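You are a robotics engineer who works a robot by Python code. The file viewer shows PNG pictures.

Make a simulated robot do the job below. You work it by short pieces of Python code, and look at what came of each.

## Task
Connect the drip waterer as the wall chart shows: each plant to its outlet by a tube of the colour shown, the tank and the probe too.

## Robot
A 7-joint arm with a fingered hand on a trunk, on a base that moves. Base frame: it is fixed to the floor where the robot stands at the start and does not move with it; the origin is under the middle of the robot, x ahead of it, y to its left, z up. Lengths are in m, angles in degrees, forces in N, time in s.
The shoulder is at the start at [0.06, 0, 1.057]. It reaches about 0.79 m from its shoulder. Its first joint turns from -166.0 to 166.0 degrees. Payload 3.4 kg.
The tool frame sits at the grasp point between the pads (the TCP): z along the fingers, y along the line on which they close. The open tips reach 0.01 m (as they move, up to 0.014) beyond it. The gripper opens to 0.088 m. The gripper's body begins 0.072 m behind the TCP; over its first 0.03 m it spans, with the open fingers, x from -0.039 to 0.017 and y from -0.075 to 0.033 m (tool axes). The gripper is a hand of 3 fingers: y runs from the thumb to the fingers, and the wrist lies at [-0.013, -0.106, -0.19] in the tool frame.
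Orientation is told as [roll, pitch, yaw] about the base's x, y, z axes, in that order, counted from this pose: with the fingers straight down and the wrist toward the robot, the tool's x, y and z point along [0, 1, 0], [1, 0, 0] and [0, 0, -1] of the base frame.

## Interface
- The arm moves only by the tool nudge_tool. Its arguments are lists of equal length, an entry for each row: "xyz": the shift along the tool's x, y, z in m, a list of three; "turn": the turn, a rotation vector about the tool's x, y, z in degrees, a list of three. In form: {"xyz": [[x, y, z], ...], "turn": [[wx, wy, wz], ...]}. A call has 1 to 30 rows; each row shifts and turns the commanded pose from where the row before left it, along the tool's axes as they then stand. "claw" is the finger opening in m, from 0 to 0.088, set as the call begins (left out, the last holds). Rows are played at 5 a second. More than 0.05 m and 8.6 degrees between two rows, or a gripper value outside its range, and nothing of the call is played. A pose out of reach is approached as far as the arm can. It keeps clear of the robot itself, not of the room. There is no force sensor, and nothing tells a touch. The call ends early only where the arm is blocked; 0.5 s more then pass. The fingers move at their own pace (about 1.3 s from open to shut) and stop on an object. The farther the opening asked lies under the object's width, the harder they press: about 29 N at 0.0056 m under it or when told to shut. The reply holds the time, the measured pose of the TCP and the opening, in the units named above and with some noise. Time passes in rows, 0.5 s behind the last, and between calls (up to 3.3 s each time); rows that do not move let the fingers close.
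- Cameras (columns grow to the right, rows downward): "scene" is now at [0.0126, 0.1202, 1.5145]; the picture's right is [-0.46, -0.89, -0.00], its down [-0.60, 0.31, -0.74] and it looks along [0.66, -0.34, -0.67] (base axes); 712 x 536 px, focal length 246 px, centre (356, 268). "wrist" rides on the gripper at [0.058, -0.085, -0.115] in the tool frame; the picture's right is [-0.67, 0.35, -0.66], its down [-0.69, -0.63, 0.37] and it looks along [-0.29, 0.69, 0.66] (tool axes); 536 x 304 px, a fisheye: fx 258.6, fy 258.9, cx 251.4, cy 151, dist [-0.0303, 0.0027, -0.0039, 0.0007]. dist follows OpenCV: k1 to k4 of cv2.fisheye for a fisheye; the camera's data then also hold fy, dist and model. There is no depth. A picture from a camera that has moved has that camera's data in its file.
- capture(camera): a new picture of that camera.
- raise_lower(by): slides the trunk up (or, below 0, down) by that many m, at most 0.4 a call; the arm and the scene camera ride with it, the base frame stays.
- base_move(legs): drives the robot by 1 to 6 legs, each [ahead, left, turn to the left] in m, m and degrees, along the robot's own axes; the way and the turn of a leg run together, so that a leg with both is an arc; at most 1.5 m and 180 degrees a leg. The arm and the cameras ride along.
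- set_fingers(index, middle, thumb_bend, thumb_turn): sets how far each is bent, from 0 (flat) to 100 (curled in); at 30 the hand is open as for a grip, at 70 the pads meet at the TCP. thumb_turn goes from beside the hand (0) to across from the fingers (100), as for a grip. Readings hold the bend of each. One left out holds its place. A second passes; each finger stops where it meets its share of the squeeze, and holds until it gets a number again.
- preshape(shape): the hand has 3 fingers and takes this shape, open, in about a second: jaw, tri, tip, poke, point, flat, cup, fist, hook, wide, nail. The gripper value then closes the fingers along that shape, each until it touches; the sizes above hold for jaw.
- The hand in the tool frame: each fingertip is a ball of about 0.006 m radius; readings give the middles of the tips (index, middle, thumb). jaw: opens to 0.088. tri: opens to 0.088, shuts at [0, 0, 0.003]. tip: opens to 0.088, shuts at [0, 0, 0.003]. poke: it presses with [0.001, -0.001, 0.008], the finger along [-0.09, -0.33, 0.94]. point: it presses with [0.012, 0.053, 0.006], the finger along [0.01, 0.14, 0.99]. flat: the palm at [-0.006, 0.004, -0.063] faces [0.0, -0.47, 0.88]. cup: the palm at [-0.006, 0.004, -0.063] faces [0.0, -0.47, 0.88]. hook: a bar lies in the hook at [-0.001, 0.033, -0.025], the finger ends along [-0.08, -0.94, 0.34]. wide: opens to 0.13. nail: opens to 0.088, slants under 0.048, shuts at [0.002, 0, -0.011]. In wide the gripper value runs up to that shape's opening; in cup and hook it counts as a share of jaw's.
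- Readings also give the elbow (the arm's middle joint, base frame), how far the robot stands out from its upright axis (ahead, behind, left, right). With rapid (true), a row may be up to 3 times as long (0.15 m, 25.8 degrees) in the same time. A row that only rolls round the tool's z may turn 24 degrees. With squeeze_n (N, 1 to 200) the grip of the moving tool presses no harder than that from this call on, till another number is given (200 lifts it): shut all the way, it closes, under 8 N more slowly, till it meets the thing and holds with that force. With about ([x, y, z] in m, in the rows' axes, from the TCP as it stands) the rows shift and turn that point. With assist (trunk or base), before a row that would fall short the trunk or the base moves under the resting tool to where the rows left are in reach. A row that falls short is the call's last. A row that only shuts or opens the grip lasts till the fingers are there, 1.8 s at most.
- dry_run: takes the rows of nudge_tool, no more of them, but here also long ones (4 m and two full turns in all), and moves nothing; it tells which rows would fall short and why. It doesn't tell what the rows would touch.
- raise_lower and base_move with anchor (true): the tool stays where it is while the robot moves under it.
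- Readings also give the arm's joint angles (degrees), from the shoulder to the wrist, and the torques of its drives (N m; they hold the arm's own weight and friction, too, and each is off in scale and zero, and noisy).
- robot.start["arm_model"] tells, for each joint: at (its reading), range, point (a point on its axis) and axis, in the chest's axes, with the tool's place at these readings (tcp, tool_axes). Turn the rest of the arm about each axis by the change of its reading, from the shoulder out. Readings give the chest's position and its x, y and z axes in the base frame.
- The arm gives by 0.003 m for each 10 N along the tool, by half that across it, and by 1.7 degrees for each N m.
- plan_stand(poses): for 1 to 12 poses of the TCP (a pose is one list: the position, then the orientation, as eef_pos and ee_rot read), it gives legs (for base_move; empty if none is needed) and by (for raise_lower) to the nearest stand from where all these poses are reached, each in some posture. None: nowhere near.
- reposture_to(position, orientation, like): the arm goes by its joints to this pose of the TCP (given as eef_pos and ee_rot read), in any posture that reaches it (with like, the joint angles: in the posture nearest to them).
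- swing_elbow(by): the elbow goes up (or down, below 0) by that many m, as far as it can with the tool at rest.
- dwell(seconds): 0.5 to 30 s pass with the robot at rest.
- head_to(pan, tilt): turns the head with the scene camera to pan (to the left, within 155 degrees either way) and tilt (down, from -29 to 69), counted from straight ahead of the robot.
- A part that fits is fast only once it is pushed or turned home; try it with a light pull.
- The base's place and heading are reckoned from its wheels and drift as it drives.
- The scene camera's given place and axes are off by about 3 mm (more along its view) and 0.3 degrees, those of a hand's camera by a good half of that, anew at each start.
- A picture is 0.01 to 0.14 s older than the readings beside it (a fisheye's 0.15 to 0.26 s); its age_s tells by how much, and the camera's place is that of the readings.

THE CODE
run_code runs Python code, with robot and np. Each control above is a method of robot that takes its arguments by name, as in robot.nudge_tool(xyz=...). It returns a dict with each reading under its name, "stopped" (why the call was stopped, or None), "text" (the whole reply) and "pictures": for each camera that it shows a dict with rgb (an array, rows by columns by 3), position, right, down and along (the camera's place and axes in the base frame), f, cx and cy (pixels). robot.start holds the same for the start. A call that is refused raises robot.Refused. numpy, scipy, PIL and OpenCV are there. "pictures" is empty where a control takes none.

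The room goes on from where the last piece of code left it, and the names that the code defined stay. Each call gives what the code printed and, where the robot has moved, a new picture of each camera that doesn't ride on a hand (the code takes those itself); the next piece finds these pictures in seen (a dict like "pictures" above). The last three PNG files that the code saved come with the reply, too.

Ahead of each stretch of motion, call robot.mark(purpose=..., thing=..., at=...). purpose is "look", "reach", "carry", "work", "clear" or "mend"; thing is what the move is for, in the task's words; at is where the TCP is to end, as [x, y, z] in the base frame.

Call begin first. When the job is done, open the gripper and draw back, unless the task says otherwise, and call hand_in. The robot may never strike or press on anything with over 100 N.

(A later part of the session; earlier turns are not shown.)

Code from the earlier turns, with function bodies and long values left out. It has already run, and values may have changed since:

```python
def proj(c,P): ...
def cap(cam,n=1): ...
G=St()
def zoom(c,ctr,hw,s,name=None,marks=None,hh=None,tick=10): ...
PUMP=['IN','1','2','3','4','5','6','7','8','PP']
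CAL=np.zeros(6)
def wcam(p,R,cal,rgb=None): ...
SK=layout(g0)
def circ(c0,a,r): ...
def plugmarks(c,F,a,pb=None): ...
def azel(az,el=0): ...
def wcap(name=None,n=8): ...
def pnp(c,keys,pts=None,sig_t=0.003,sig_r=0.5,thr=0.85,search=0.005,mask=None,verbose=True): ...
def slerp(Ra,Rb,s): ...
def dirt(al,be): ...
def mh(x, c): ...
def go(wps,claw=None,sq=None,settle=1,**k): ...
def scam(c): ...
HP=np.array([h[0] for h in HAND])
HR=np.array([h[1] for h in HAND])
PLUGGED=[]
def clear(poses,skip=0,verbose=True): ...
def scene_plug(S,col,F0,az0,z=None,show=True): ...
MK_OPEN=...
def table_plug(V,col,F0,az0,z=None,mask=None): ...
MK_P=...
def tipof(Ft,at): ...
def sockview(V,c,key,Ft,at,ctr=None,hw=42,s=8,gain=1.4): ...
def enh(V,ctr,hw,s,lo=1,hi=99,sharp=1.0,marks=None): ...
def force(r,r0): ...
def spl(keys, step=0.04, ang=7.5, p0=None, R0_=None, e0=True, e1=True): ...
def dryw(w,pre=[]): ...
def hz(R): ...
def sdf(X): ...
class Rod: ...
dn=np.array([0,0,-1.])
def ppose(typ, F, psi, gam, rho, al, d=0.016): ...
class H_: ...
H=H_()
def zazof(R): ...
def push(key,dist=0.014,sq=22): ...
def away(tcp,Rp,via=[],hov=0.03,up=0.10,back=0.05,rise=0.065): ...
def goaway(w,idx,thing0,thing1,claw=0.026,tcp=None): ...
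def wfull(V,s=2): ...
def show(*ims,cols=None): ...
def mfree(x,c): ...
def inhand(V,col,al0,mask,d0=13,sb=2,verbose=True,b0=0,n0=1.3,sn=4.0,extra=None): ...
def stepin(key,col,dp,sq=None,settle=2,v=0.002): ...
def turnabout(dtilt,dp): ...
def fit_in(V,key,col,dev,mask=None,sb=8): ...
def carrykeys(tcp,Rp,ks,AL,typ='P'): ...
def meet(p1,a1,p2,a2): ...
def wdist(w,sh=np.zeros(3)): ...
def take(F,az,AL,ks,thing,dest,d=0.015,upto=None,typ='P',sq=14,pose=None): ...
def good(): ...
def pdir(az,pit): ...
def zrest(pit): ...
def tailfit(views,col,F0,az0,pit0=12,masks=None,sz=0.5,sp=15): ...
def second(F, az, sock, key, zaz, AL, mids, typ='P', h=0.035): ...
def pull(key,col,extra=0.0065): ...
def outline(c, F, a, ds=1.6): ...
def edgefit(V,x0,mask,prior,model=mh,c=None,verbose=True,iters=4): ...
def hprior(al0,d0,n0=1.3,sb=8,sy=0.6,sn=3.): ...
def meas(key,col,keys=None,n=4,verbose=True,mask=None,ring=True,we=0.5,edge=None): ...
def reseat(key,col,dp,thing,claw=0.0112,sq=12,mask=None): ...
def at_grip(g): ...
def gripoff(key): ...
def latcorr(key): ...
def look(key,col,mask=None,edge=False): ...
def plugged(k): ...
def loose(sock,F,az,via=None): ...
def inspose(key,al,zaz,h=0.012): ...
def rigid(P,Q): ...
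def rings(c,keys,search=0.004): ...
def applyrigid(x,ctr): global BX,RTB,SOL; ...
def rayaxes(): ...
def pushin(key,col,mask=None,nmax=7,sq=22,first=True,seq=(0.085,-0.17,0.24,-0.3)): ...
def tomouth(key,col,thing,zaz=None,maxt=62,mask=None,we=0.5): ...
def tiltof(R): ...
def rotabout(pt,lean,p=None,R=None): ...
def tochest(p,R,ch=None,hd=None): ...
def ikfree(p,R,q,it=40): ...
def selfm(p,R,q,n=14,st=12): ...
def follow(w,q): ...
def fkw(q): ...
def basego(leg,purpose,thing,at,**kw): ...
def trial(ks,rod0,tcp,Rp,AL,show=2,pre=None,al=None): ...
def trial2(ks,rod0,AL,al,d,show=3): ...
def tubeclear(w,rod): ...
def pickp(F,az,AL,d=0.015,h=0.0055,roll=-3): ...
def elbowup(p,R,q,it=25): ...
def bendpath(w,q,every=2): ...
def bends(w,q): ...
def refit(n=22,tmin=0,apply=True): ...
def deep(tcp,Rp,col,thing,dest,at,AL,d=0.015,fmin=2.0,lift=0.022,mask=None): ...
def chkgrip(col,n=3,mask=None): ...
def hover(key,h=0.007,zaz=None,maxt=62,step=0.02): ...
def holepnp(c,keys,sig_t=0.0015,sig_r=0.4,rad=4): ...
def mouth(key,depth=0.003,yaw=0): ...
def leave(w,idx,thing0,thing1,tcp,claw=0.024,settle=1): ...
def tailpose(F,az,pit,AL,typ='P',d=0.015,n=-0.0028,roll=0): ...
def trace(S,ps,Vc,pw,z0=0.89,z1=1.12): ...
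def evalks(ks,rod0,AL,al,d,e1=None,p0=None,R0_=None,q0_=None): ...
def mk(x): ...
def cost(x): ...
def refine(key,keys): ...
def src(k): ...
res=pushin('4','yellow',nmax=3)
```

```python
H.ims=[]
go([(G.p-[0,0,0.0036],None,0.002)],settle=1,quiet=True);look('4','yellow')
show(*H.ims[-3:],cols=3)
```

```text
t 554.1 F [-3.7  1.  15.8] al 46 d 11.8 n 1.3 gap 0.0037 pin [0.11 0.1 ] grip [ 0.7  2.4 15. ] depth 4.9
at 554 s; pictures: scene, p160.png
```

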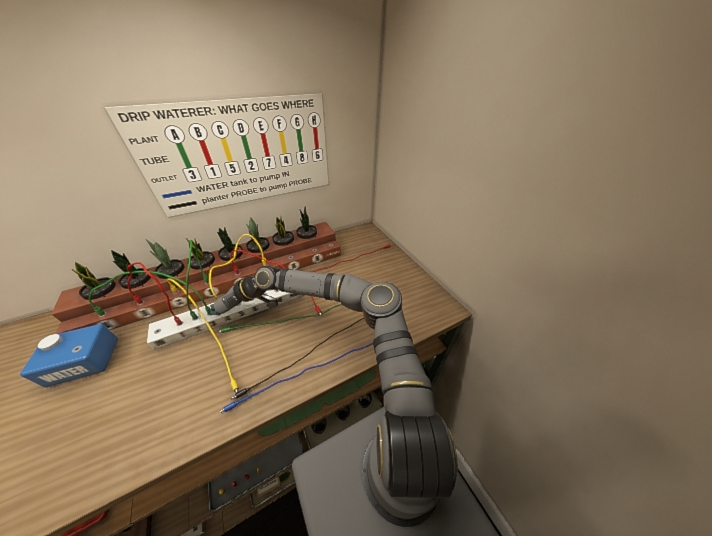

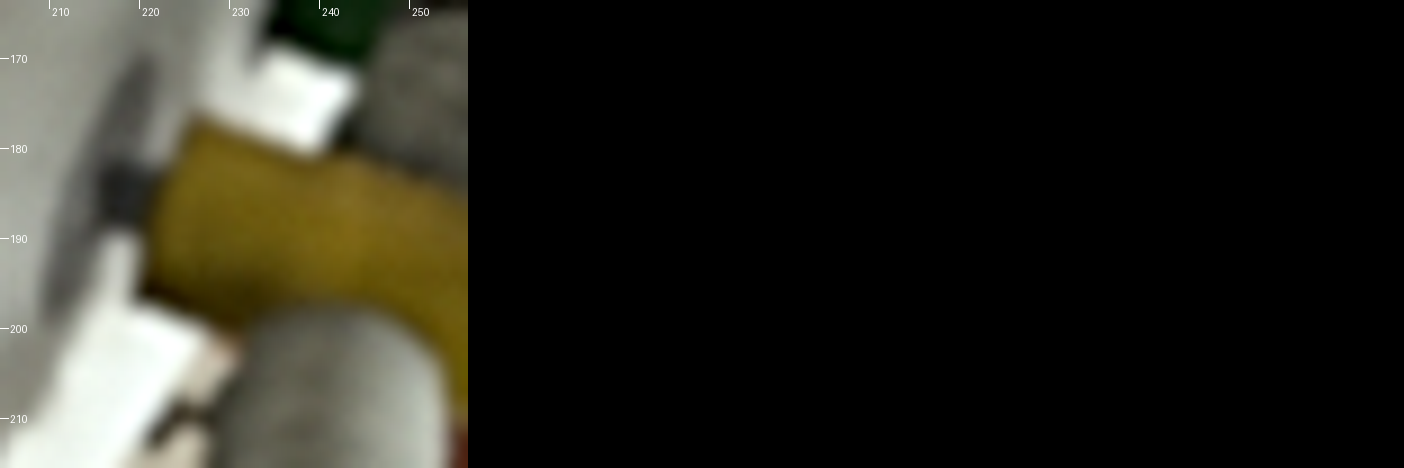

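```python
pm=np.array(G.r['eef_pos']);print(pm,G.p,tiltof(G.R),zazof(G.R));clear([(pm,G.R)])
print(HP.round(3).tolist(),HR.tolist())
meas('4','yellow',ring=False,edge=True,we=1.0,n=8)
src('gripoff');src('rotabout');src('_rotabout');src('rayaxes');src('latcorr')
show(H.ims[-1],wfull(H.V))
```

```text
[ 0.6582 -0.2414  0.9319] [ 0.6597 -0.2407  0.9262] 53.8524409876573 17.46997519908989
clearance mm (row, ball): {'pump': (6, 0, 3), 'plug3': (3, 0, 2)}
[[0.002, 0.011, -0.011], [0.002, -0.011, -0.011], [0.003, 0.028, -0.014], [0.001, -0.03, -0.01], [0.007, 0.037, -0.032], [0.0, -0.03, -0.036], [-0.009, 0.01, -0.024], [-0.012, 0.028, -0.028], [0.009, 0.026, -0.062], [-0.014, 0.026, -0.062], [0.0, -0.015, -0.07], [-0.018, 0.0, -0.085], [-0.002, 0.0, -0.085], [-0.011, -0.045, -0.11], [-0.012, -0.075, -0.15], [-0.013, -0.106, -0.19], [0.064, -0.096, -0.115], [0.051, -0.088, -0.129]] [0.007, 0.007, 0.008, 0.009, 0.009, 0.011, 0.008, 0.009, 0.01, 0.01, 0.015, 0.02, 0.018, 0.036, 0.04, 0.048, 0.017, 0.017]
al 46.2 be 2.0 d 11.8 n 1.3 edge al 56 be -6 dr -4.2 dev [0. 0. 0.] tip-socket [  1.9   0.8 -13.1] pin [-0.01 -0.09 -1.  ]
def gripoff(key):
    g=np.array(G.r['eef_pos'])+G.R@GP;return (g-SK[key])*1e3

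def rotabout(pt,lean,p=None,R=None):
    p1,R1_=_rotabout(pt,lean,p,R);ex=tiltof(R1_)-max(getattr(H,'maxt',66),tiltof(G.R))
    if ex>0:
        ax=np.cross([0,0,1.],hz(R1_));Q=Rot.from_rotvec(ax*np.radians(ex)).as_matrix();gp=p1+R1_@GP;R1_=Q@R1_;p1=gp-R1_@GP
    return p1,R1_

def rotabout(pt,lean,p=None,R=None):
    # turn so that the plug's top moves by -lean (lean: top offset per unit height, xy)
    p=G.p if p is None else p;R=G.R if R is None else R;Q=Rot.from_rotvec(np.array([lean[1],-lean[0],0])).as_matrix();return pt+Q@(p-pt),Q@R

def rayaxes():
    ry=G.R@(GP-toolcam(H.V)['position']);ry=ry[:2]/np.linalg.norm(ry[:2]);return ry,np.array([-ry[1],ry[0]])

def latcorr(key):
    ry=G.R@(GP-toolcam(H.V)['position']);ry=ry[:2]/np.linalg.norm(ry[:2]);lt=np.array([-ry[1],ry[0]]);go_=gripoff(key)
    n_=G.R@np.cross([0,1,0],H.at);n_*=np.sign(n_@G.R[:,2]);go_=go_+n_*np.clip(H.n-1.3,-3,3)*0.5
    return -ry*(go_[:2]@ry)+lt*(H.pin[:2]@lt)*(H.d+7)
at 554 s; pictures: p161.png
```

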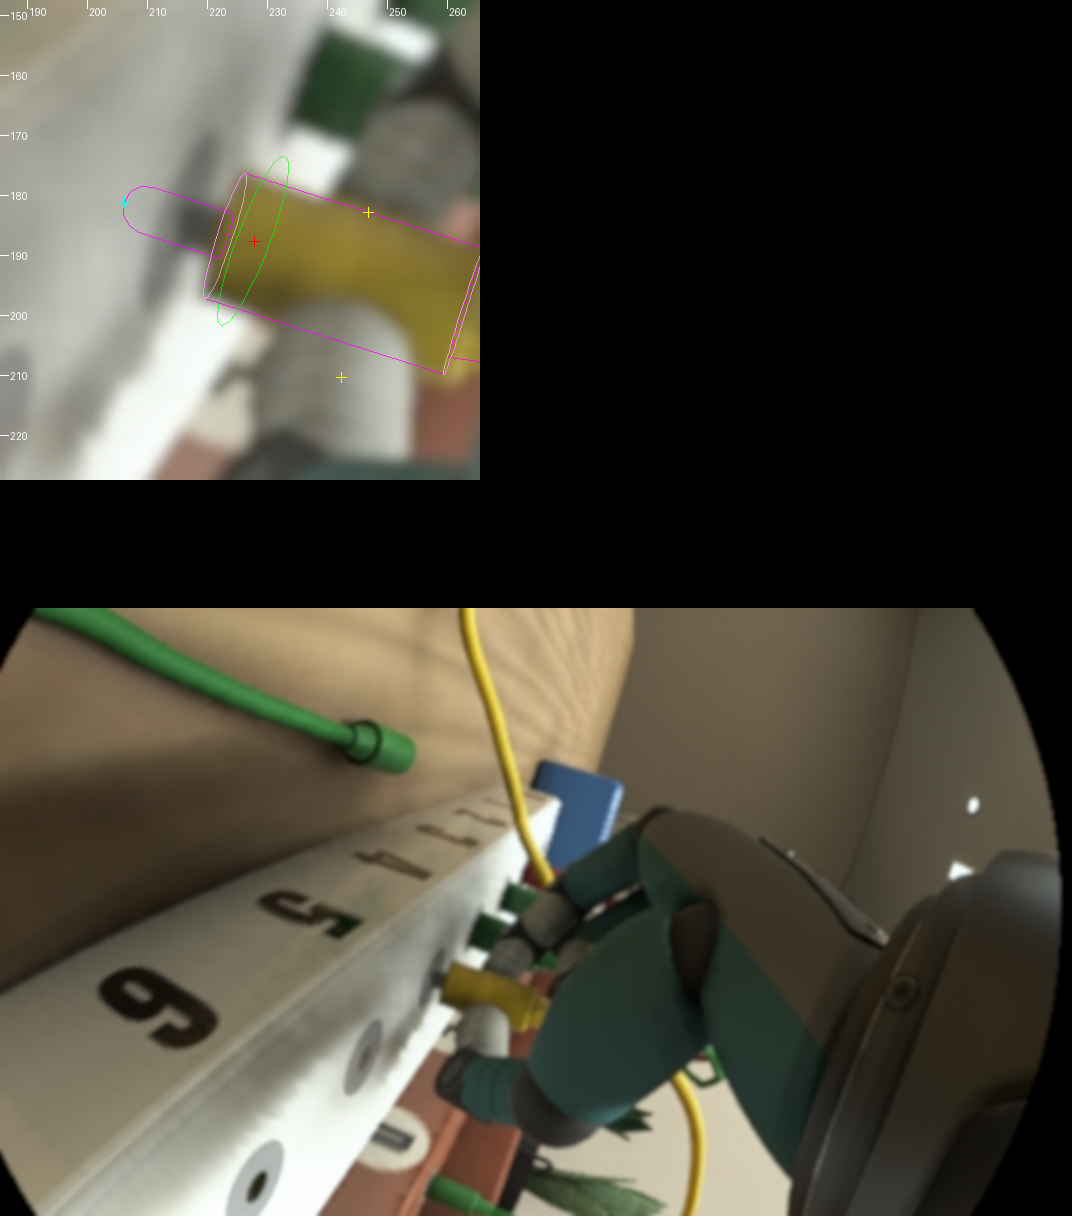

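```python
ry,lt=rayaxes();print(ry,lt)
pt=np.r_[SK['4'][:2],SK['4'][2]-0.006]+(G.p-pm)
lean=ry*0.085+lt*0.05
p1,R1=rotabout(pt,lean)
print(p1-G.p,tiltof(R1))
H.ims=[]
go([(p1,R1,0.002)],settle=1,quiet=True,ang=3);look('4','yellow')
show(*H.ims[-3:])
```

```text
[0.6202 0.7844] [-0.7844  0.6202]
[-0.0002 -0.0017  0.0007] 56.42832286462425
t 555.1 F [-1.2  1.2 10.4] al 46 d 11.5 n 1.2 gap 0.0037 pin [0.13 0.18] grip [ 2.3  1.6 12.1] depth 6.7
at 555 s; pictures: scene, p162.png
```

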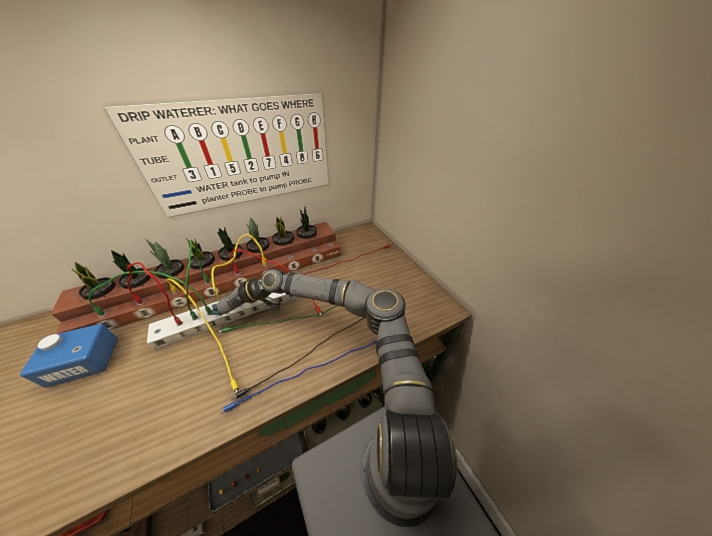

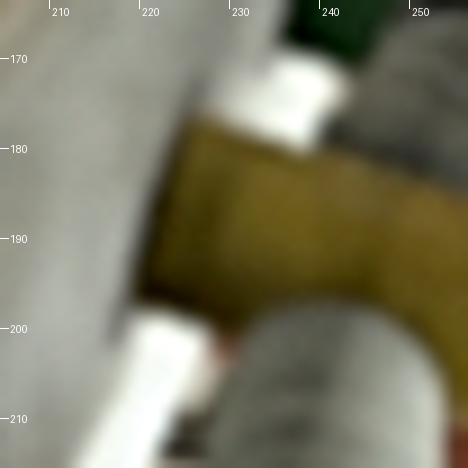

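```python
H.ims=[]
go([(G.p-[0,0,0.002],None,0.002)],settle=0,quiet=True);look('4','yellow')
pull('4','yellow',extra=0.0068)
print(G.r['finger_gap'])
show(*H.ims[-3:])
```

```text
t 555.5 F [-1.9  1.8 13.7] al 46 d 11.8 n 1.3 gap 0.0038 pin [0.13 0.19] grip [ 2.3  1.5 11.9] depth 7.4
pull F [ 2.4  2.9 -8.7]
0.0035
at 556 s; pictures: scene, p163.png
```

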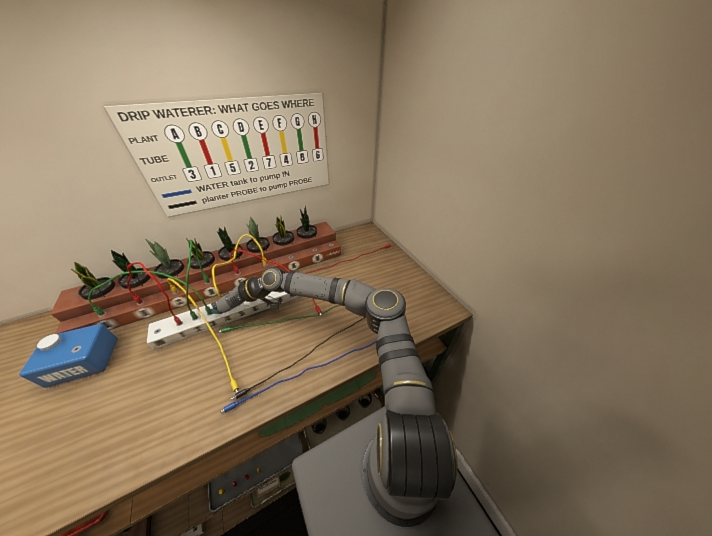

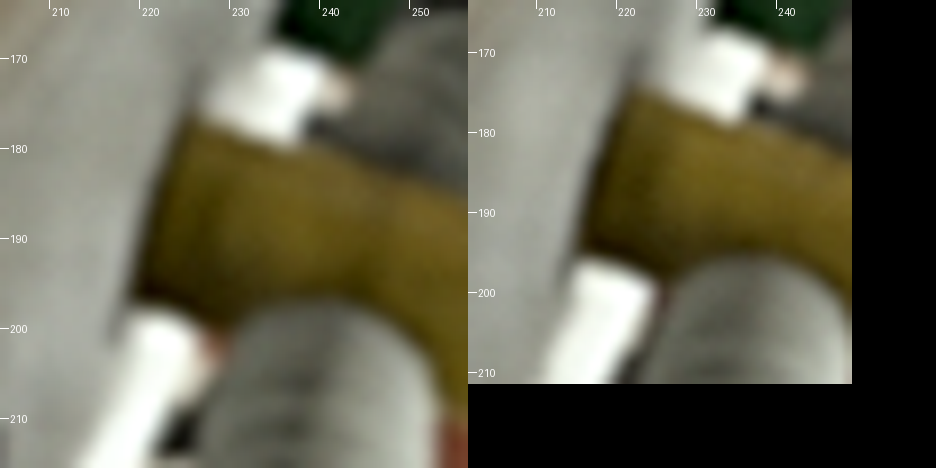

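```python
plugged('4')
S=scam(cap('scene',6))
F,az=scene_plug(S,'yellow',(0.412,-0.207),186);print(F,az)
AL=60
tcp,Rp=pickp(F,az,AL,d=0.0145,h=0.0026,roll=-3)
b=hz(G.R)
hovp=tcp+[0,0,0.035]
w,idx=spl([(G.p-b*0.02+[0,0,.016],None,2),(G.p-b*0.06+[0,0,.05],slerp(G.R,Rp,0.1)),(np.array([0.50,-0.235,0.985]),slerp(G.R,Rp,0.65)),(hovp,Rp,1.2)])
print(len(w),idx,wdist(w).round(2));clear(w);print(follow(w,G.r['joint angles']).round(0)[::2])
rod=loose('C',F,az,via=[np.array([0.55,-0.195,0.91]),np.array([0.657,-0.19,0.97]),np.array([0.75,-0.155,1.03])])
ks=[((0.45,-0.225,0.935),188,18,0),((0.54,-0.27,0.985),193,55,0),((0.625,-0.295,0.985),198,84,0),(SK['5']+[0,0,0.036],200,90,0)]
w2,idx2,rod2=trial(ks,rod,tcp,Rp,AL)
clear(w2)
show(zoom(S,(215,310),90,6,hh=100,marks=[(proj(S,rod.X),(255,0,255)),(proj(S,rod2.X),(0,255,255))]))
```

```text
fit [ 409.2  -205.4   183.24] rms 0.68
[ 0.4092 -0.2054  0.888 ] 183.2352823876836
15 [2, 4, 10, 15] [0.49 0.47 0.45 0.45 0.45 0.46 0.47 0.47 0.48 0.49 0.49 0.49 0.49 0.49 0.49]
clearance mm (row, ball): {'pump': (13, 0, 3), 'plug3': (9, 0, 2), 'plug4': (-3, 0, 1)}
[[  32.   87.   85.   79.  -37.   28. -117.]
 [  40.   74.   85.   90.  -34.   31. -104.]
 [  40.   65.   83.   91.  -29.   39.  -91.]
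 [  34.   60.   80.   86.  -24.   50.  -80.]
 [  27.   59.   76.   80.  -21.   61.  -70.]
 [  22.   59.   73.   77.  -18.   69.  -61.]
 [  18.   63.   68.   77.  -16.   72.  -55.]
 [  14.   67.   65.   77.  -15.   73.  -51.]]
  1 [ 0.42 -0.2   0.89] wd 0.49 tail [ 0.819 -0.117  0.936] 63 0 My 1 |M| 5
* 2 [ 0.43 -0.21  0.91] wd 0.49 tail [ 0.819 -0.116  0.936] 64 1 My 7 |M| 7
  3 [ 0.45 -0.22  0.92] wd 0.49 tail [ 0.819 -0.114  0.936] 68 0 My 4 |M| 9
* 4 [ 0.47 -0.22  0.93] wd 0.49 tail [ 0.819 -0.113  0.936] 65 0 My 6 |M| 12
  5 [ 0.49 -0.23  0.95] wd 0.48 tail [ 0.819 -0.109  0.936] 81 1 My 6 |M| 11
  7 [ 0.52 -0.25  0.98] wd 0.47 tail [ 0.82  -0.106  0.936] 85 2 My 8 |M| 12
* 9 [ 0.56 -0.27  0.99] wd 0.47 tail [ 0.819 -0.105  0.936] 86 3 My 9 |M| 13
  11 [ 0.6  -0.28  1.  ] wd 0.46 tail [ 0.82  -0.103  0.937] 86 3 My 9 |M| 13
* 13 [ 0.64 -0.29  0.99] wd 0.48 tail [ 0.82  -0.102  0.937] 85 3 My 8 |M| 13
* 14 [ 0.65 -0.28  0.97] wd 0.48 tail [ 0.821 -0.102  0.937] 84 2 My 5 |M| 11
end [ 0.821 -0.1    0.937] 84 2
clearance mm (row, ball): {'table': (1, 0, 3), 'plug4': (17, 14, 2)}
at 556 s; pictures: p164.png
```

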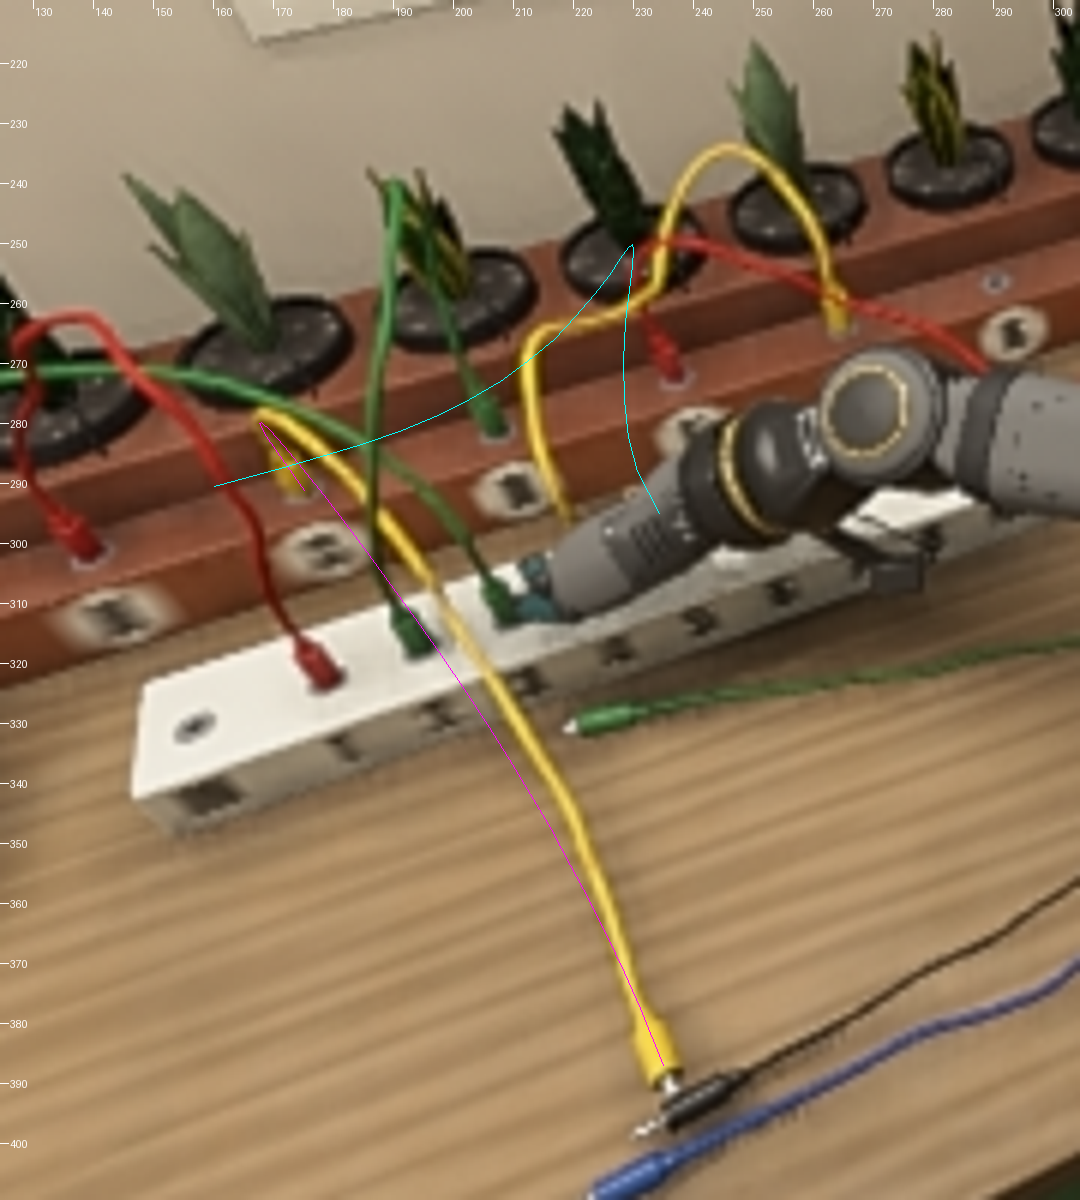

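```python
dryw(w)
leave(w,idx,'yellow plug in outlet 4',"plant C's yellow tube, free plug",tcp,claw=0.024)
V=wcap()
F,az,im=table_plug(V,'yellow',F,az);print(F,az)
show(wfull(H.Vrel,1),wfull(V,1),im,cols=3)
```

```text
15 rows (every 1): every row is in reach

t 561.8 cmd [ 0.4194 -0.2044  0.9093] dev mm [-0.7  0.6 -0.1] deg [-0.2  0.3 -0.3] gap 0.0258 q [ 14  67  65  76 -15  74 -50] elb [ 0.29 -0.49  1.14] tq [0.1, -10.34, 5.66, -2.55, 0.7, -0.06, 0.03] chest z 1.0582
fit [ 404.5  -207.48  179.68] rms 1.08
[ 0.4045 -0.2075  0.888 ] 179.68488479014823
at 562 s; pictures: scene, p165.png
```

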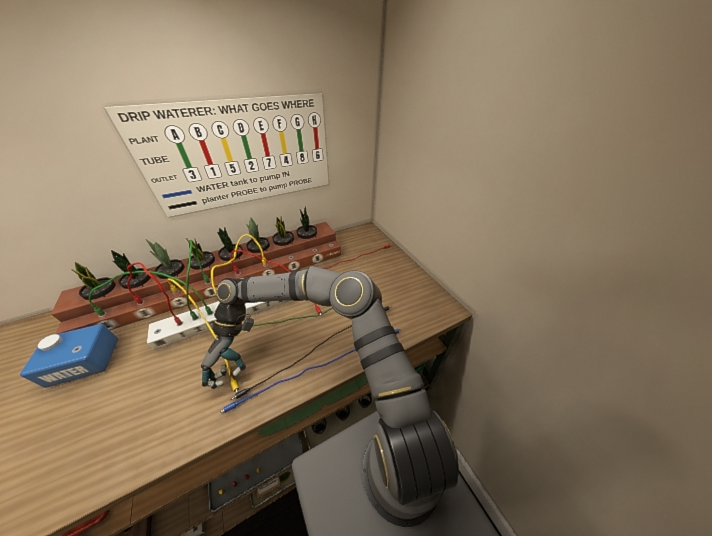

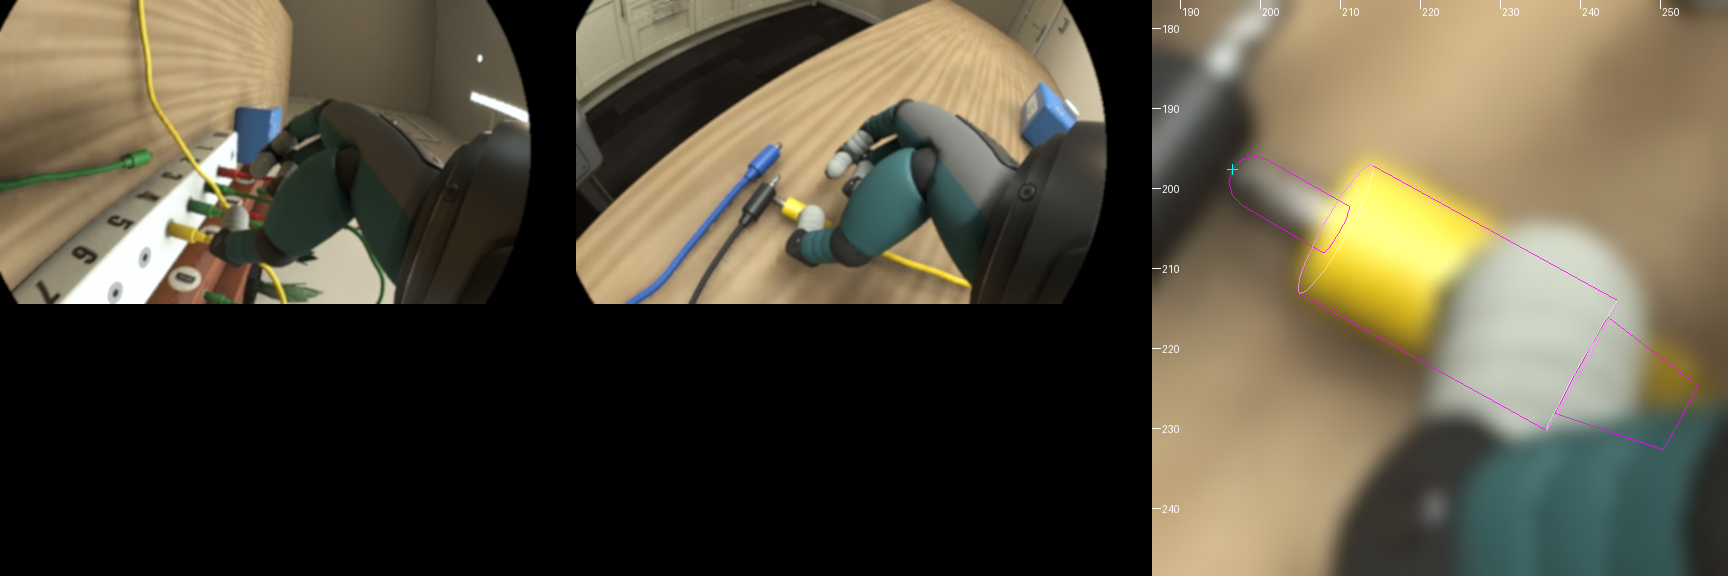

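```python
VK2=V
S=scam(cap('scene',6))
F2,az2,pit2,ims=tailfit([V],'yellow',F,182,pit0=3,masks=[MK_OPEN],sp=5)
print(F2,az2,pit2)
az=182.0
tcp,Rp=pickp(F,az,AL,d=0.0145,h=0.0026,roll=-3)
w2,M,wd,Q,rod2=evalks(ks,rod,AL,AL+1,0.0145,e1=(SK['C'],dn),p0=tcp,R0_=Rp)
print(M.round(0).T,wd.round(2))
show(*ims,zoom(S,(232,385),20,10,marks=plugmarks(S,F,azel(az))))
```

```text
fit [ 404.7  -207.57  888.23  178.66    1.72] rms 1.08
[ 0.4047 -0.2076  0.8882] 178.660191487059 1.71898904680041
[[ 0. -0. -1. -0. -0. -0. -0.  0.  0.  0.  0.  1.  1.  0.]
 [-3. -3. -3. -3. -2. -1. -1.  0.  1.  2.  3.  3.  3.  2.]
 [-0.  1.  1.  1.  1.  0.  0. -0. -0. -1. -1. -1. -1. -1.]] [0.48 0.49 0.49 0.48 0.48 0.48 0.47 0.47 0.46 0.46 0.46 0.47 0.48 0.48]
at 562 s; pictures: p166.png
```

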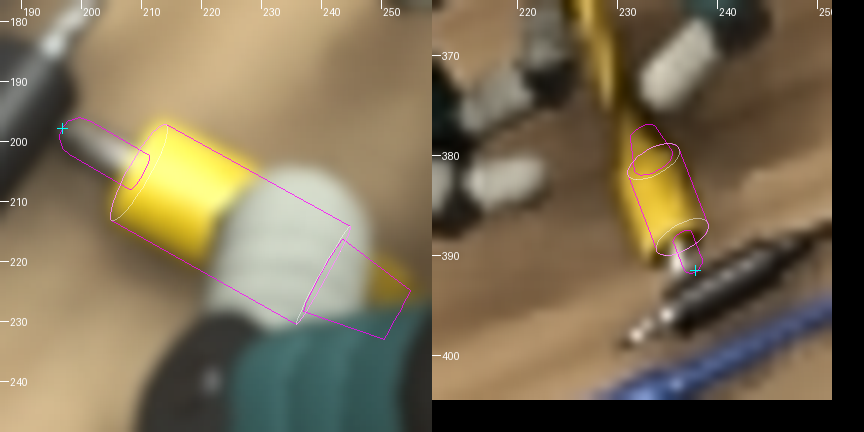

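```python
tcp,Rp=pickp(F,181.5,AL,d=0.0145,h=0.0026,roll=-3)
ims=deep(tcp,Rp,'yellow',"plant C's yellow tube, free plug",'outlet 5',SK['5']+[0,0,0.02],AL,d=0.0145,fmin=2.0,lift=0.015)
print(G.r['finger_gap'],G.r['fingertips'],H.al,H.d,H.n)
show(*ims)
```

```text
F [0.4 1.9 6.9] dev [-0.3  0.7  2.3]
t 565.1 gap 0.0092 tips [[0.002, 0.0095, -0.0113], [-0.0074, -0.0046, -0.0452], [0.0016, -0.0123, -0.0124]] bend [74.0, 98.0, 50.0, 100.0] dev [-1.1  1.1  2.2] tq [0.65, -9.79, 3.62, -2.21, -0.62, 0.08, -0.03]
t 566.4 cmd [ 0.4147 -0.2067  0.8893] dev mm [-0.1  0.7 -0.8] deg [-0.3  0.3 -0. ] gap 0.009 q [ 15  68  64  80 -15  70 -51] elb [ 0.3  -0.5   1.14] tq [-0.07, -10.88, 6.02, -3.02, 0.7, 0.06, 0.05] chest z 1.0581
fit [  2.82  -2.15 -12.72  69.67  -2.39  12.97] rms 1.34
n -1.8 pin tip [24.3 -3.1 -4.7]
0.009 [[0.002, 0.0095, -0.0113], [-0.0077, -0.0032, -0.0467], [0.0025, -0.0133, -0.013]] 69.66938280352828 12.973618214436536 -1.8257594609914654
at 566 s; pictures: scene, p167.png
```

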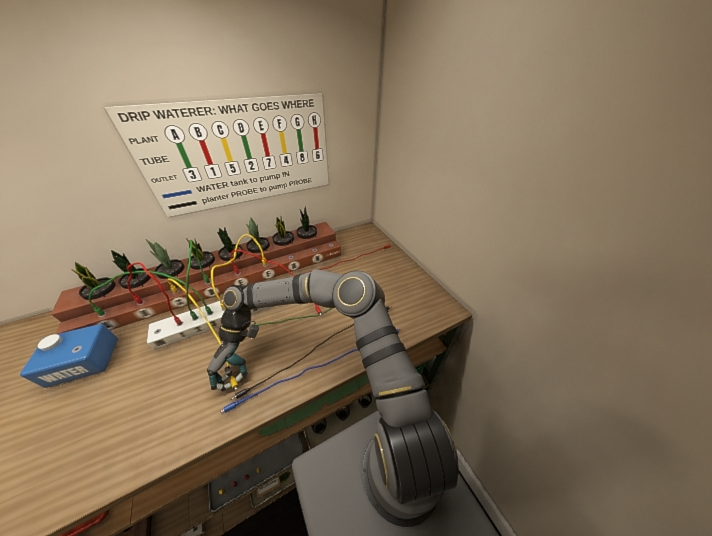

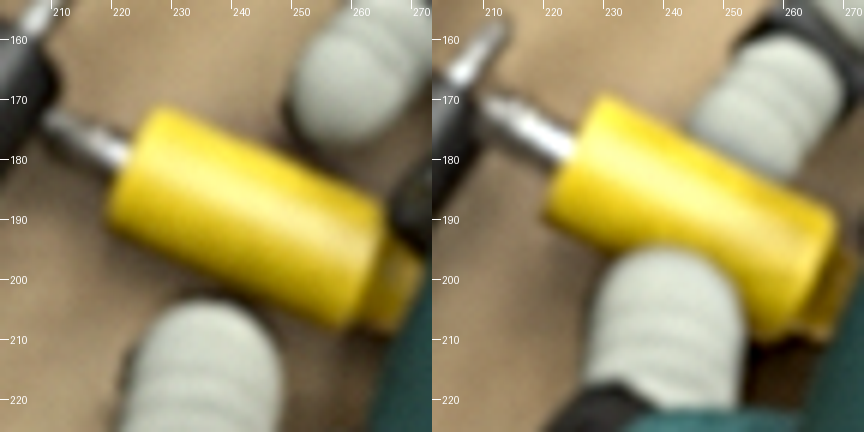

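```python
keys=[ppose('P',k[0],*k[1:4],63,d=0.013) for k in ks]
w2,idx2=spl(keys);dryw(w2);clear(w2)
r=go(w2,claw=0.0,sq=22,ang=8.5)
im=chkgrip('yellow')
H.devp=None;H.ims=[]
meas('5','yellow',n=6);print(G.r['finger_gap'],G.r['fingertips'])
show(H.ims[-1],im);show(wfull(H.V))
```

```text
14 rows (every 1): every row is in reach

clearance mm (row, ball): {'table': (16, 0, 3), 'plug4': (14, 13, 2)}
t 569.8 cmd [ 0.6528 -0.2829  0.9673] dev mm [ 0.1 -0.9  0.4] deg [ 0.1  0.1 -0.3] gap 0.0083 q [  38   88   89   82  -40   32 -125] elb [ 0.26 -0.59  1.07] tq [-0.39, -10.2, 7.35, -0.21, 0.31, -0.4, 0.02] chest z 1.0571
al 81.1 be -0.7 d 11.7 n -0.7 gap 0.0083
pnp ['5', '6', '7'] dev mm/deg [-1.41  0.3   2.56 -0.03  0.12 -0.07] rms px 0.14
al 81.2 be -0.8 d 11.7 n -0.6 edge al 69 be -0 dr 3.3 dev [-1.3 -0.2  2.6] tip-socket [-7.  -3.3 29.9] pin [-0.19 -0.08 -0.98]
0.0083 [[0.0031, 0.0079, -0.0115], [-0.0069, -0.0015, -0.0486], [0.0017, -0.0121, -0.0119]]
at 570 s; pictures: scene, p168.png, p169.png
```

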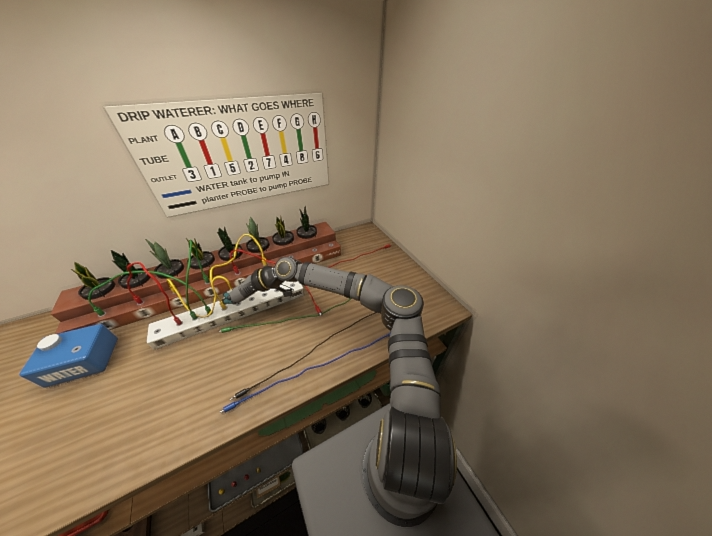

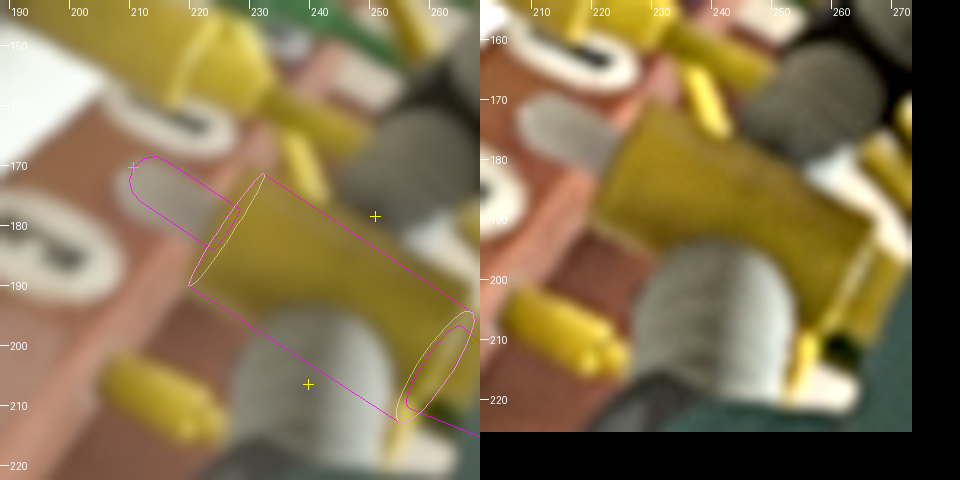

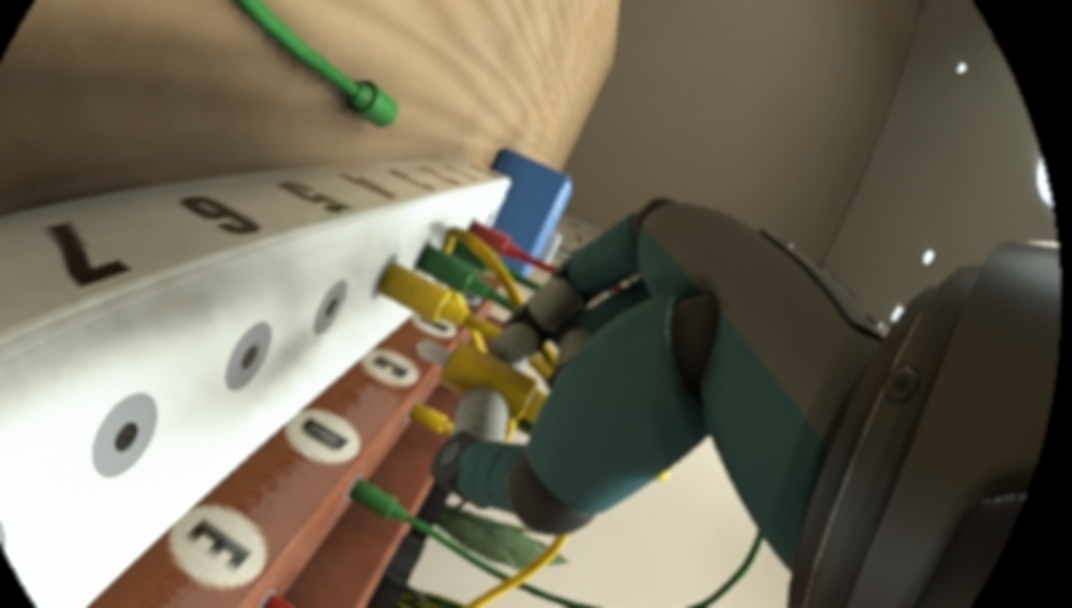

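```python
def meas2(key,n=6,ring=True,sb=2.5,sy=0.6,ymid=None,verbose=True,keys=None,x0=None):
    V=wcap(None,n);t=np.array(V['r']['fingertips']);ym=(t[0][1]+t[2][1])/2*1e3 if ymid is None else ymid
    x=np.array(H.x if x0 is None else x0,float);al0,d0=x[3],x[5]
    mid=np.array([2.2,ym,-11.])
    def pr(x):
        p=dirt(x[3],x[4]);nn=np.cross([0,1,0],p);nn/=np.linalg.norm(nn);nn*=np.sign(nn[2]);w=x[:3]-mid
        return np.r_[w[1]/sy,w@p/0.1,x[4]/sb,(x[3]-al0)/25,(w@nn+1)/3,(x[5]-d0)/4]
    x=edgefit(V,x,MK_P,pr,verbose=False,iters=4);H.x=x;Ft,at,_=mh(x,None)
    p=dirt(x[3],x[4]);nn=np.cross([0,1,0],p);nn/=np.linalg.norm(nn);nn*=np.sign(nn[2]);H.n=(x[:3]-mid)@nn;H.al,H.d,H.n0=x[3],x[5],H.n
    if ring:
        near=[k for k in (sorted(SK,key=lambda k:np.linalg.norm(SK[k]-SK[key]))[:7] if keys is None else keys) if k not in PLUGGED and (k in PUMP)==(key in PUMP)][:5]
        dv=np.array(G.r['eef_pos'])-G.p;dv=0.5*np.r_[dv[:2],0] if getattr(H,'devp',None) is None else H.devp
        Vp=wcam(G.p+dv,G.R,CAL,V['rgb']);c=pnp(Vp,near,verbose=verbose,search=0.004,sig_t=0.0015)
        if np.allclose(c['tp'],Vp['tp']) and key in near:c=pnp(Vp,[key],verbose=verbose,search=0.008,thr=0.72,sig_t=0.0015)
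        H.devp=c['tp']-G.p
    else:c=V
    H.V,H.c,H.Ft,H.at=V,c,Ft,at;H.e=c['tp']+c['tR']@tipof(Ft,at)-SK[key];H.dev=c['tp']-G.p;H.pin=c['tR']@at
    if verbose:print('al %.1f be %.1f d %.1f n %.1f y %.1f'%(x[3],x[4],x[5],H.n,x[1]),'dev',(H.dev*1e3).round(1),'tip-socket',(H.e*1e3).round(1),'pin',H.pin.round(2))
    H.ims.append(sockview(V,c,key,Ft,at,hw=40,s=6))
H.x=np.array([2.8,-2.15,-12.7,69,-1,13,0.15])
meas2('5',n=8);meas2('5',n=8)
show(H.ims[-1])
```

```text
pnp ['5', '6', '7'] dev mm/deg [-0.23 -0.13  0.11 -0.16  0.04 -0.2 ] rms px 0.15
al 62.5 be 1.1 d 13.2 n -0.6 y -1.6 dev [-1.6 -0.3  2.7] tip-socket [-3.5 -0.1 28.5] pin [ 0.    0.02 -1.  ]
pnp ['5', '6', '7'] dev mm/deg [-0.03 -0.03  0.01 -0.18  0.02 -0.21] rms px 0.16
al 62.6 be 1.1 d 13.2 n -0.5 y -1.6 dev [-1.6 -0.3  2.7] tip-socket [-3.5 -0.2 28.5] pin [ 0.    0.02 -1.  ]
at 570 s; pictures: p170.png
```

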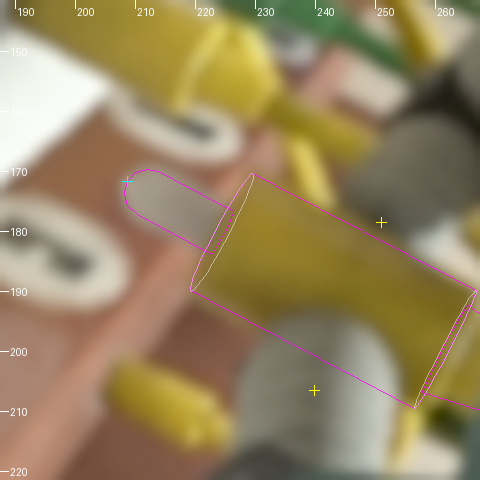

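```python
hover('5',maxt=64)
meas2('5',n=8);print(G.r['finger_gap'],G.r['fingertips'])
show(H.ims[-1],enh(H.V,(222,180),36,6))
```

```text
clearance mm (row, ball): {'pump': (20, 0, 2), 'plug4': (4, 0, 2)}
t 571.0 cmd [ 0.6562 -0.2822  0.9457] dev mm [ 1.  -0.5 -1.7] deg [-0.1  0.1 -0.1] gap 0.0082 q [  37   90   88   80  -41   32 -128] elb [ 0.26 -0.59  1.06] tq [-0.23, -10.43, 7.41, -0.22, 0.4, -0.36, 0.02] chest z 1.0571
pnp ['5', '7'] dev mm/deg [ 3.58  0.76 -2.47  0.1  -0.11 -0.46] rms px 0.02
al 57.5 be 3.0 d 12.8 n -1.5 y -2.1 dev [2.  0.4 0.2] tip-socket [4.4 1.5 4.9] pin [ 0.07  0.06 -1.  ]
0.0082 [[0.0031, 0.0079, -0.0115], [-0.0069, -0.0015, -0.0486], [0.0017, -0.0121, -0.0119]]
at 571 s; pictures: scene, p171.png
```

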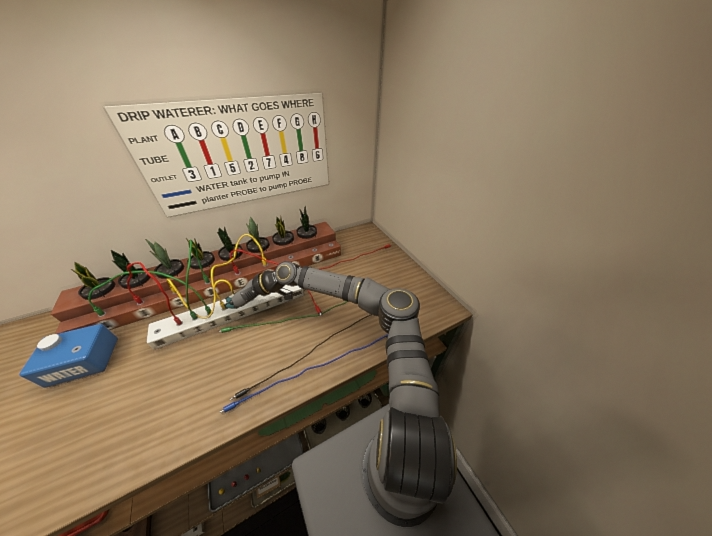

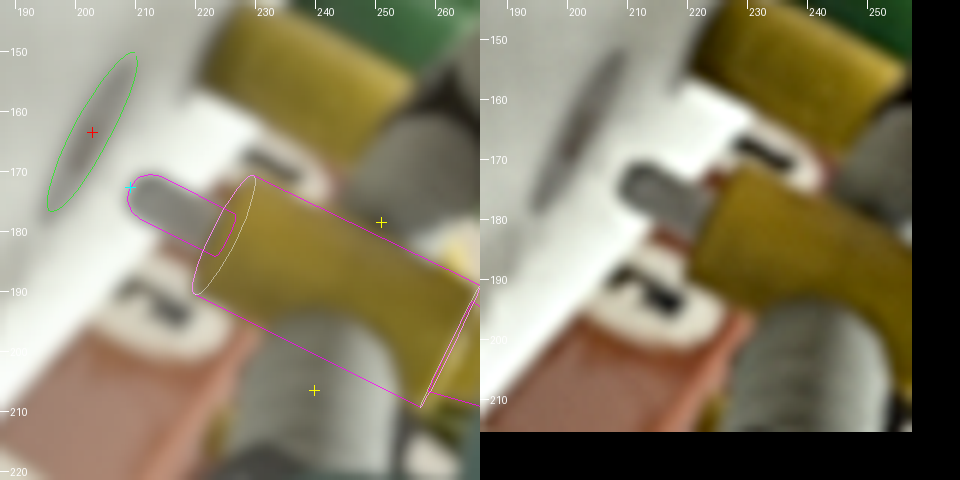

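```python
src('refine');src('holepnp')
H.devp=np.array([-0.0005,0,0.0006])
meas2('5',n=10,sb=1.5)
refine('5',['5','6','7'])
c=H.c
mk_=[(proj(c,circ(SK[k],np.array([0,0,1.]),0.008)),(0,255,0)) for k in '567']+[(proj(c,SK[k]),(255,0,0)) for k in '567']
show(zoom(c,(165,200),70,7,marks=mk_))
```

```text
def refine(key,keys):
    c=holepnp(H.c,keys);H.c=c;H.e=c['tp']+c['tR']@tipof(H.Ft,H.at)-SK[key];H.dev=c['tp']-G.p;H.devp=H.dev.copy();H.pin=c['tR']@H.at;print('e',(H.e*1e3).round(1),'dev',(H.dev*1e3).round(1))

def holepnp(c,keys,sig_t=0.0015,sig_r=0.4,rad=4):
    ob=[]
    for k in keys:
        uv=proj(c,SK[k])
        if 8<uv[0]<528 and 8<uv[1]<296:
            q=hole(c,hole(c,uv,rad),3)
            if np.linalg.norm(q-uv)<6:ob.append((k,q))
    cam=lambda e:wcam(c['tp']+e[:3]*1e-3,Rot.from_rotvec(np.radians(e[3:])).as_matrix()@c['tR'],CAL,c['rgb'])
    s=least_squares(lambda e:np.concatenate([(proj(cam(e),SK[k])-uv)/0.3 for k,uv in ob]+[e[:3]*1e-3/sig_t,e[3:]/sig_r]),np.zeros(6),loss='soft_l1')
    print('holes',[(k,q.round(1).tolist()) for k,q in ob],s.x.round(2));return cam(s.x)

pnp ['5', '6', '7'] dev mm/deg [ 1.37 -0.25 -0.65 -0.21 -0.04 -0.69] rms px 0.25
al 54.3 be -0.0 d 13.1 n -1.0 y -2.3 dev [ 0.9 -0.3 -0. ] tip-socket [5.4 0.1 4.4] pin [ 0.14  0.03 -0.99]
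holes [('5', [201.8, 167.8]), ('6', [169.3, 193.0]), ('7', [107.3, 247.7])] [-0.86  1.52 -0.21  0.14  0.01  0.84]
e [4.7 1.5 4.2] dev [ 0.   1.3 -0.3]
at 573 s; pictures: p172.png
```

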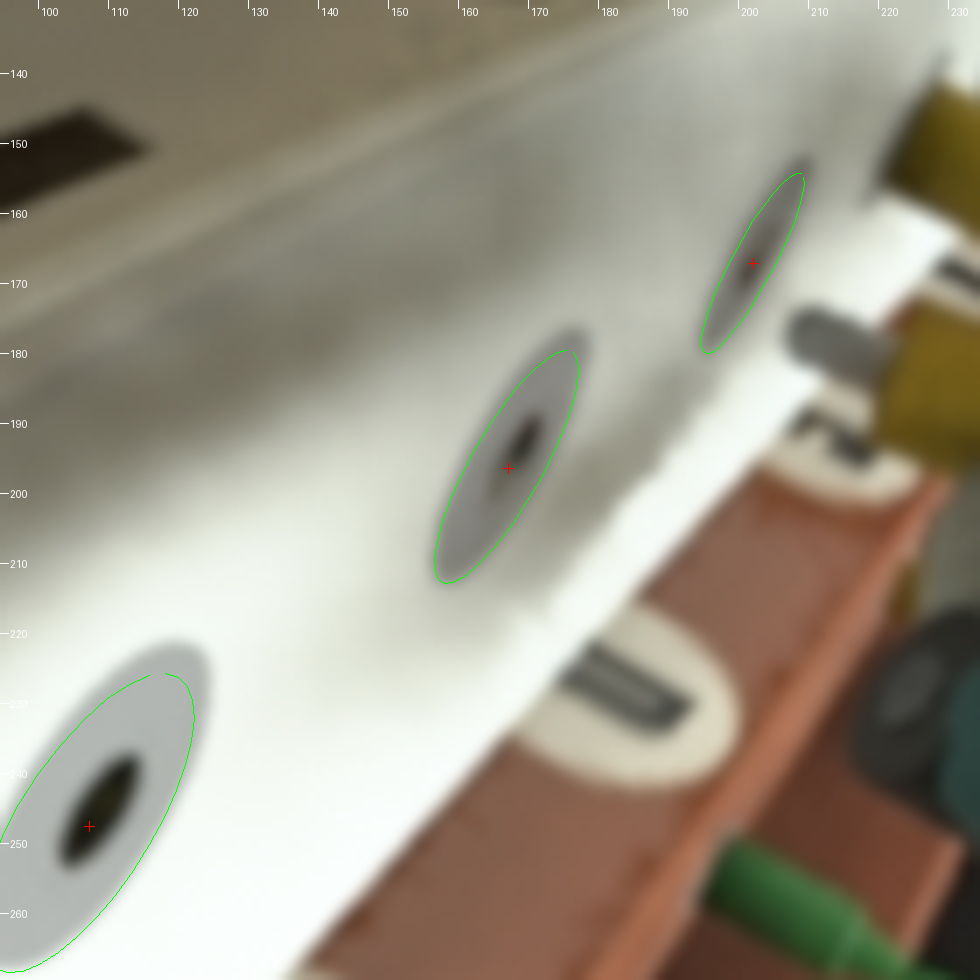

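```python
H.dev=np.array([0.0006,0.0,0.0]);H.devp=H.dev.copy()
hover('5',h=0.004,maxt=64)
meas2('5',n=6,sb=1.5);print(G.r['finger_gap'])
show(H.ims[-1],enh(H.V,(218,178),30,8))
```

```text
clearance mm (row, ball): {'pump': (19, 0, 3), 'plug4': (5, 0, 2)}
t 574.6 cmd [ 0.6538 -0.282   0.9438] dev mm [-0.5 -0.8 -0.8] deg [ 0.2 -0.  -0.2] gap 0.0067 q [  34   85   86   75  -38   37 -120] elb [ 0.27 -0.58  1.08] tq [-0.57, -10.72, 7.51, -0.97, 0.59, -0.27, 0.01] chest z 1.0571
pnp ['5'] dev mm/deg [ 0.52 -0.18  0.42 -0.01 -0.01  0.01] rms px 0.0
al 53.7 be -0.4 d 13.2 n -0.6 y -2.4 dev [ 1.1 -0.2  0.4] tip-socket [ 1.3 -0.2  4.4] pin [ 0.01 -0.   -1.  ]
0.0067
at 575 s; pictures: scene, p173.png
```

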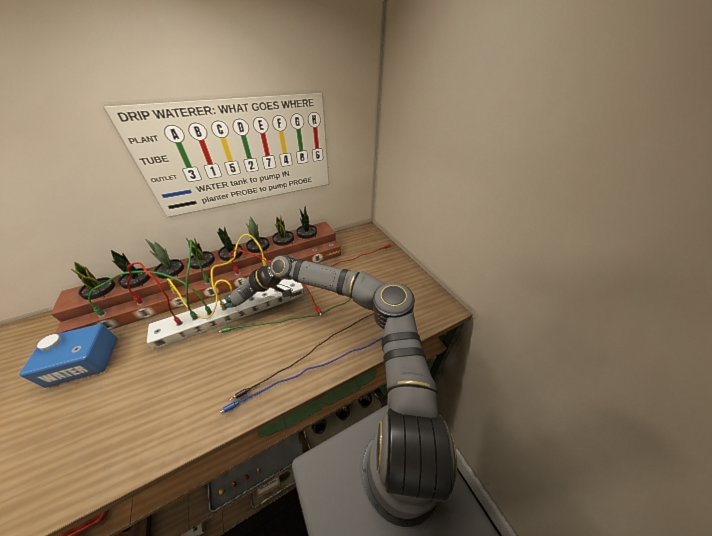

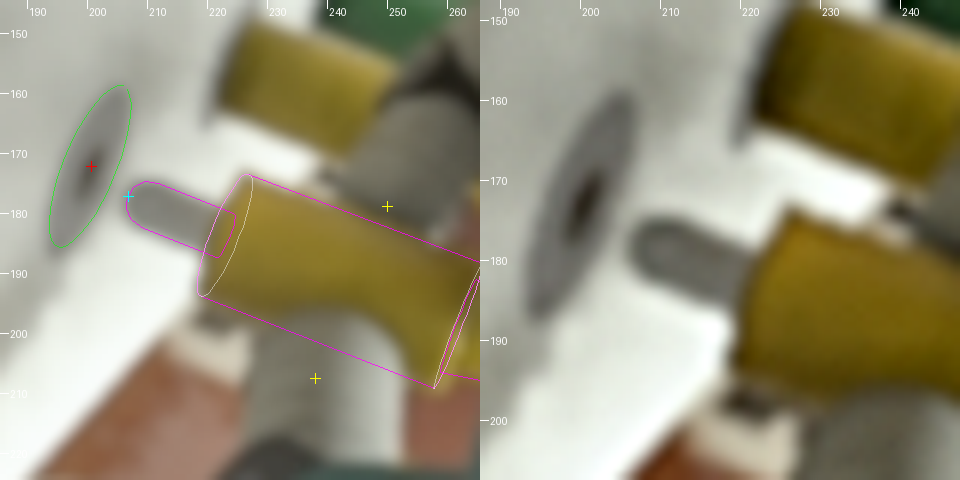

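```python
look1=look
def look(key,col=None,mask=None,edge=False):
    H.F=force(G.r,H.r0)[0];meas2(key,ring=False,n=3,verbose=False,sb=1.5);H.ims[-1]=enh(H.V,proj(H.V,H.V['tp']+H.V['tR']@(H.Ft-H.at*0.003)),26,9)
    print('t',G.r['clock'],'F',H.F.round(1),'al %.0f d %.1f n %.1f'%(H.al,H.d,H.n),'gap',G.r['finger_gap'],'pin',H.pin[:2].round(2),'grip',gripoff(key).round(1),'depth %.1f'%(-H.e[2]*1e3-0.44*H.F[2]))
robot.mark(purpose='work',thing="yellow plug into outlet 5",at=(G.p-[0,0,0.015]).tolist())
H.ims=[]
mouth('5',0.004)
look('5')
show(*H.ims)
```

```text
t 576.1 cmd [ 0.6525 -0.2818  0.9355] dev mm [-0.8  0.2  0.5] deg [ 0.1  0.  -0.1] gap 0.0071 q [  34   86   85   76  -38   37 -121] elb [ 0.27 -0.58  1.07] tq [0.63, -10.08, 6.0, -0.67, 0.09, -0.16, 0.02] chest z 1.0571
F [-0.3  1.1  2.7]
t 576.1 F [-0.3  1.1  2.7] al 45 d 13.0 n -1.4 gap 0.0071 pin [0.18 0.  ] grip [-0.5  1.5 19.1] depth 2.9
at 576 s; pictures: scene, p174.png
```

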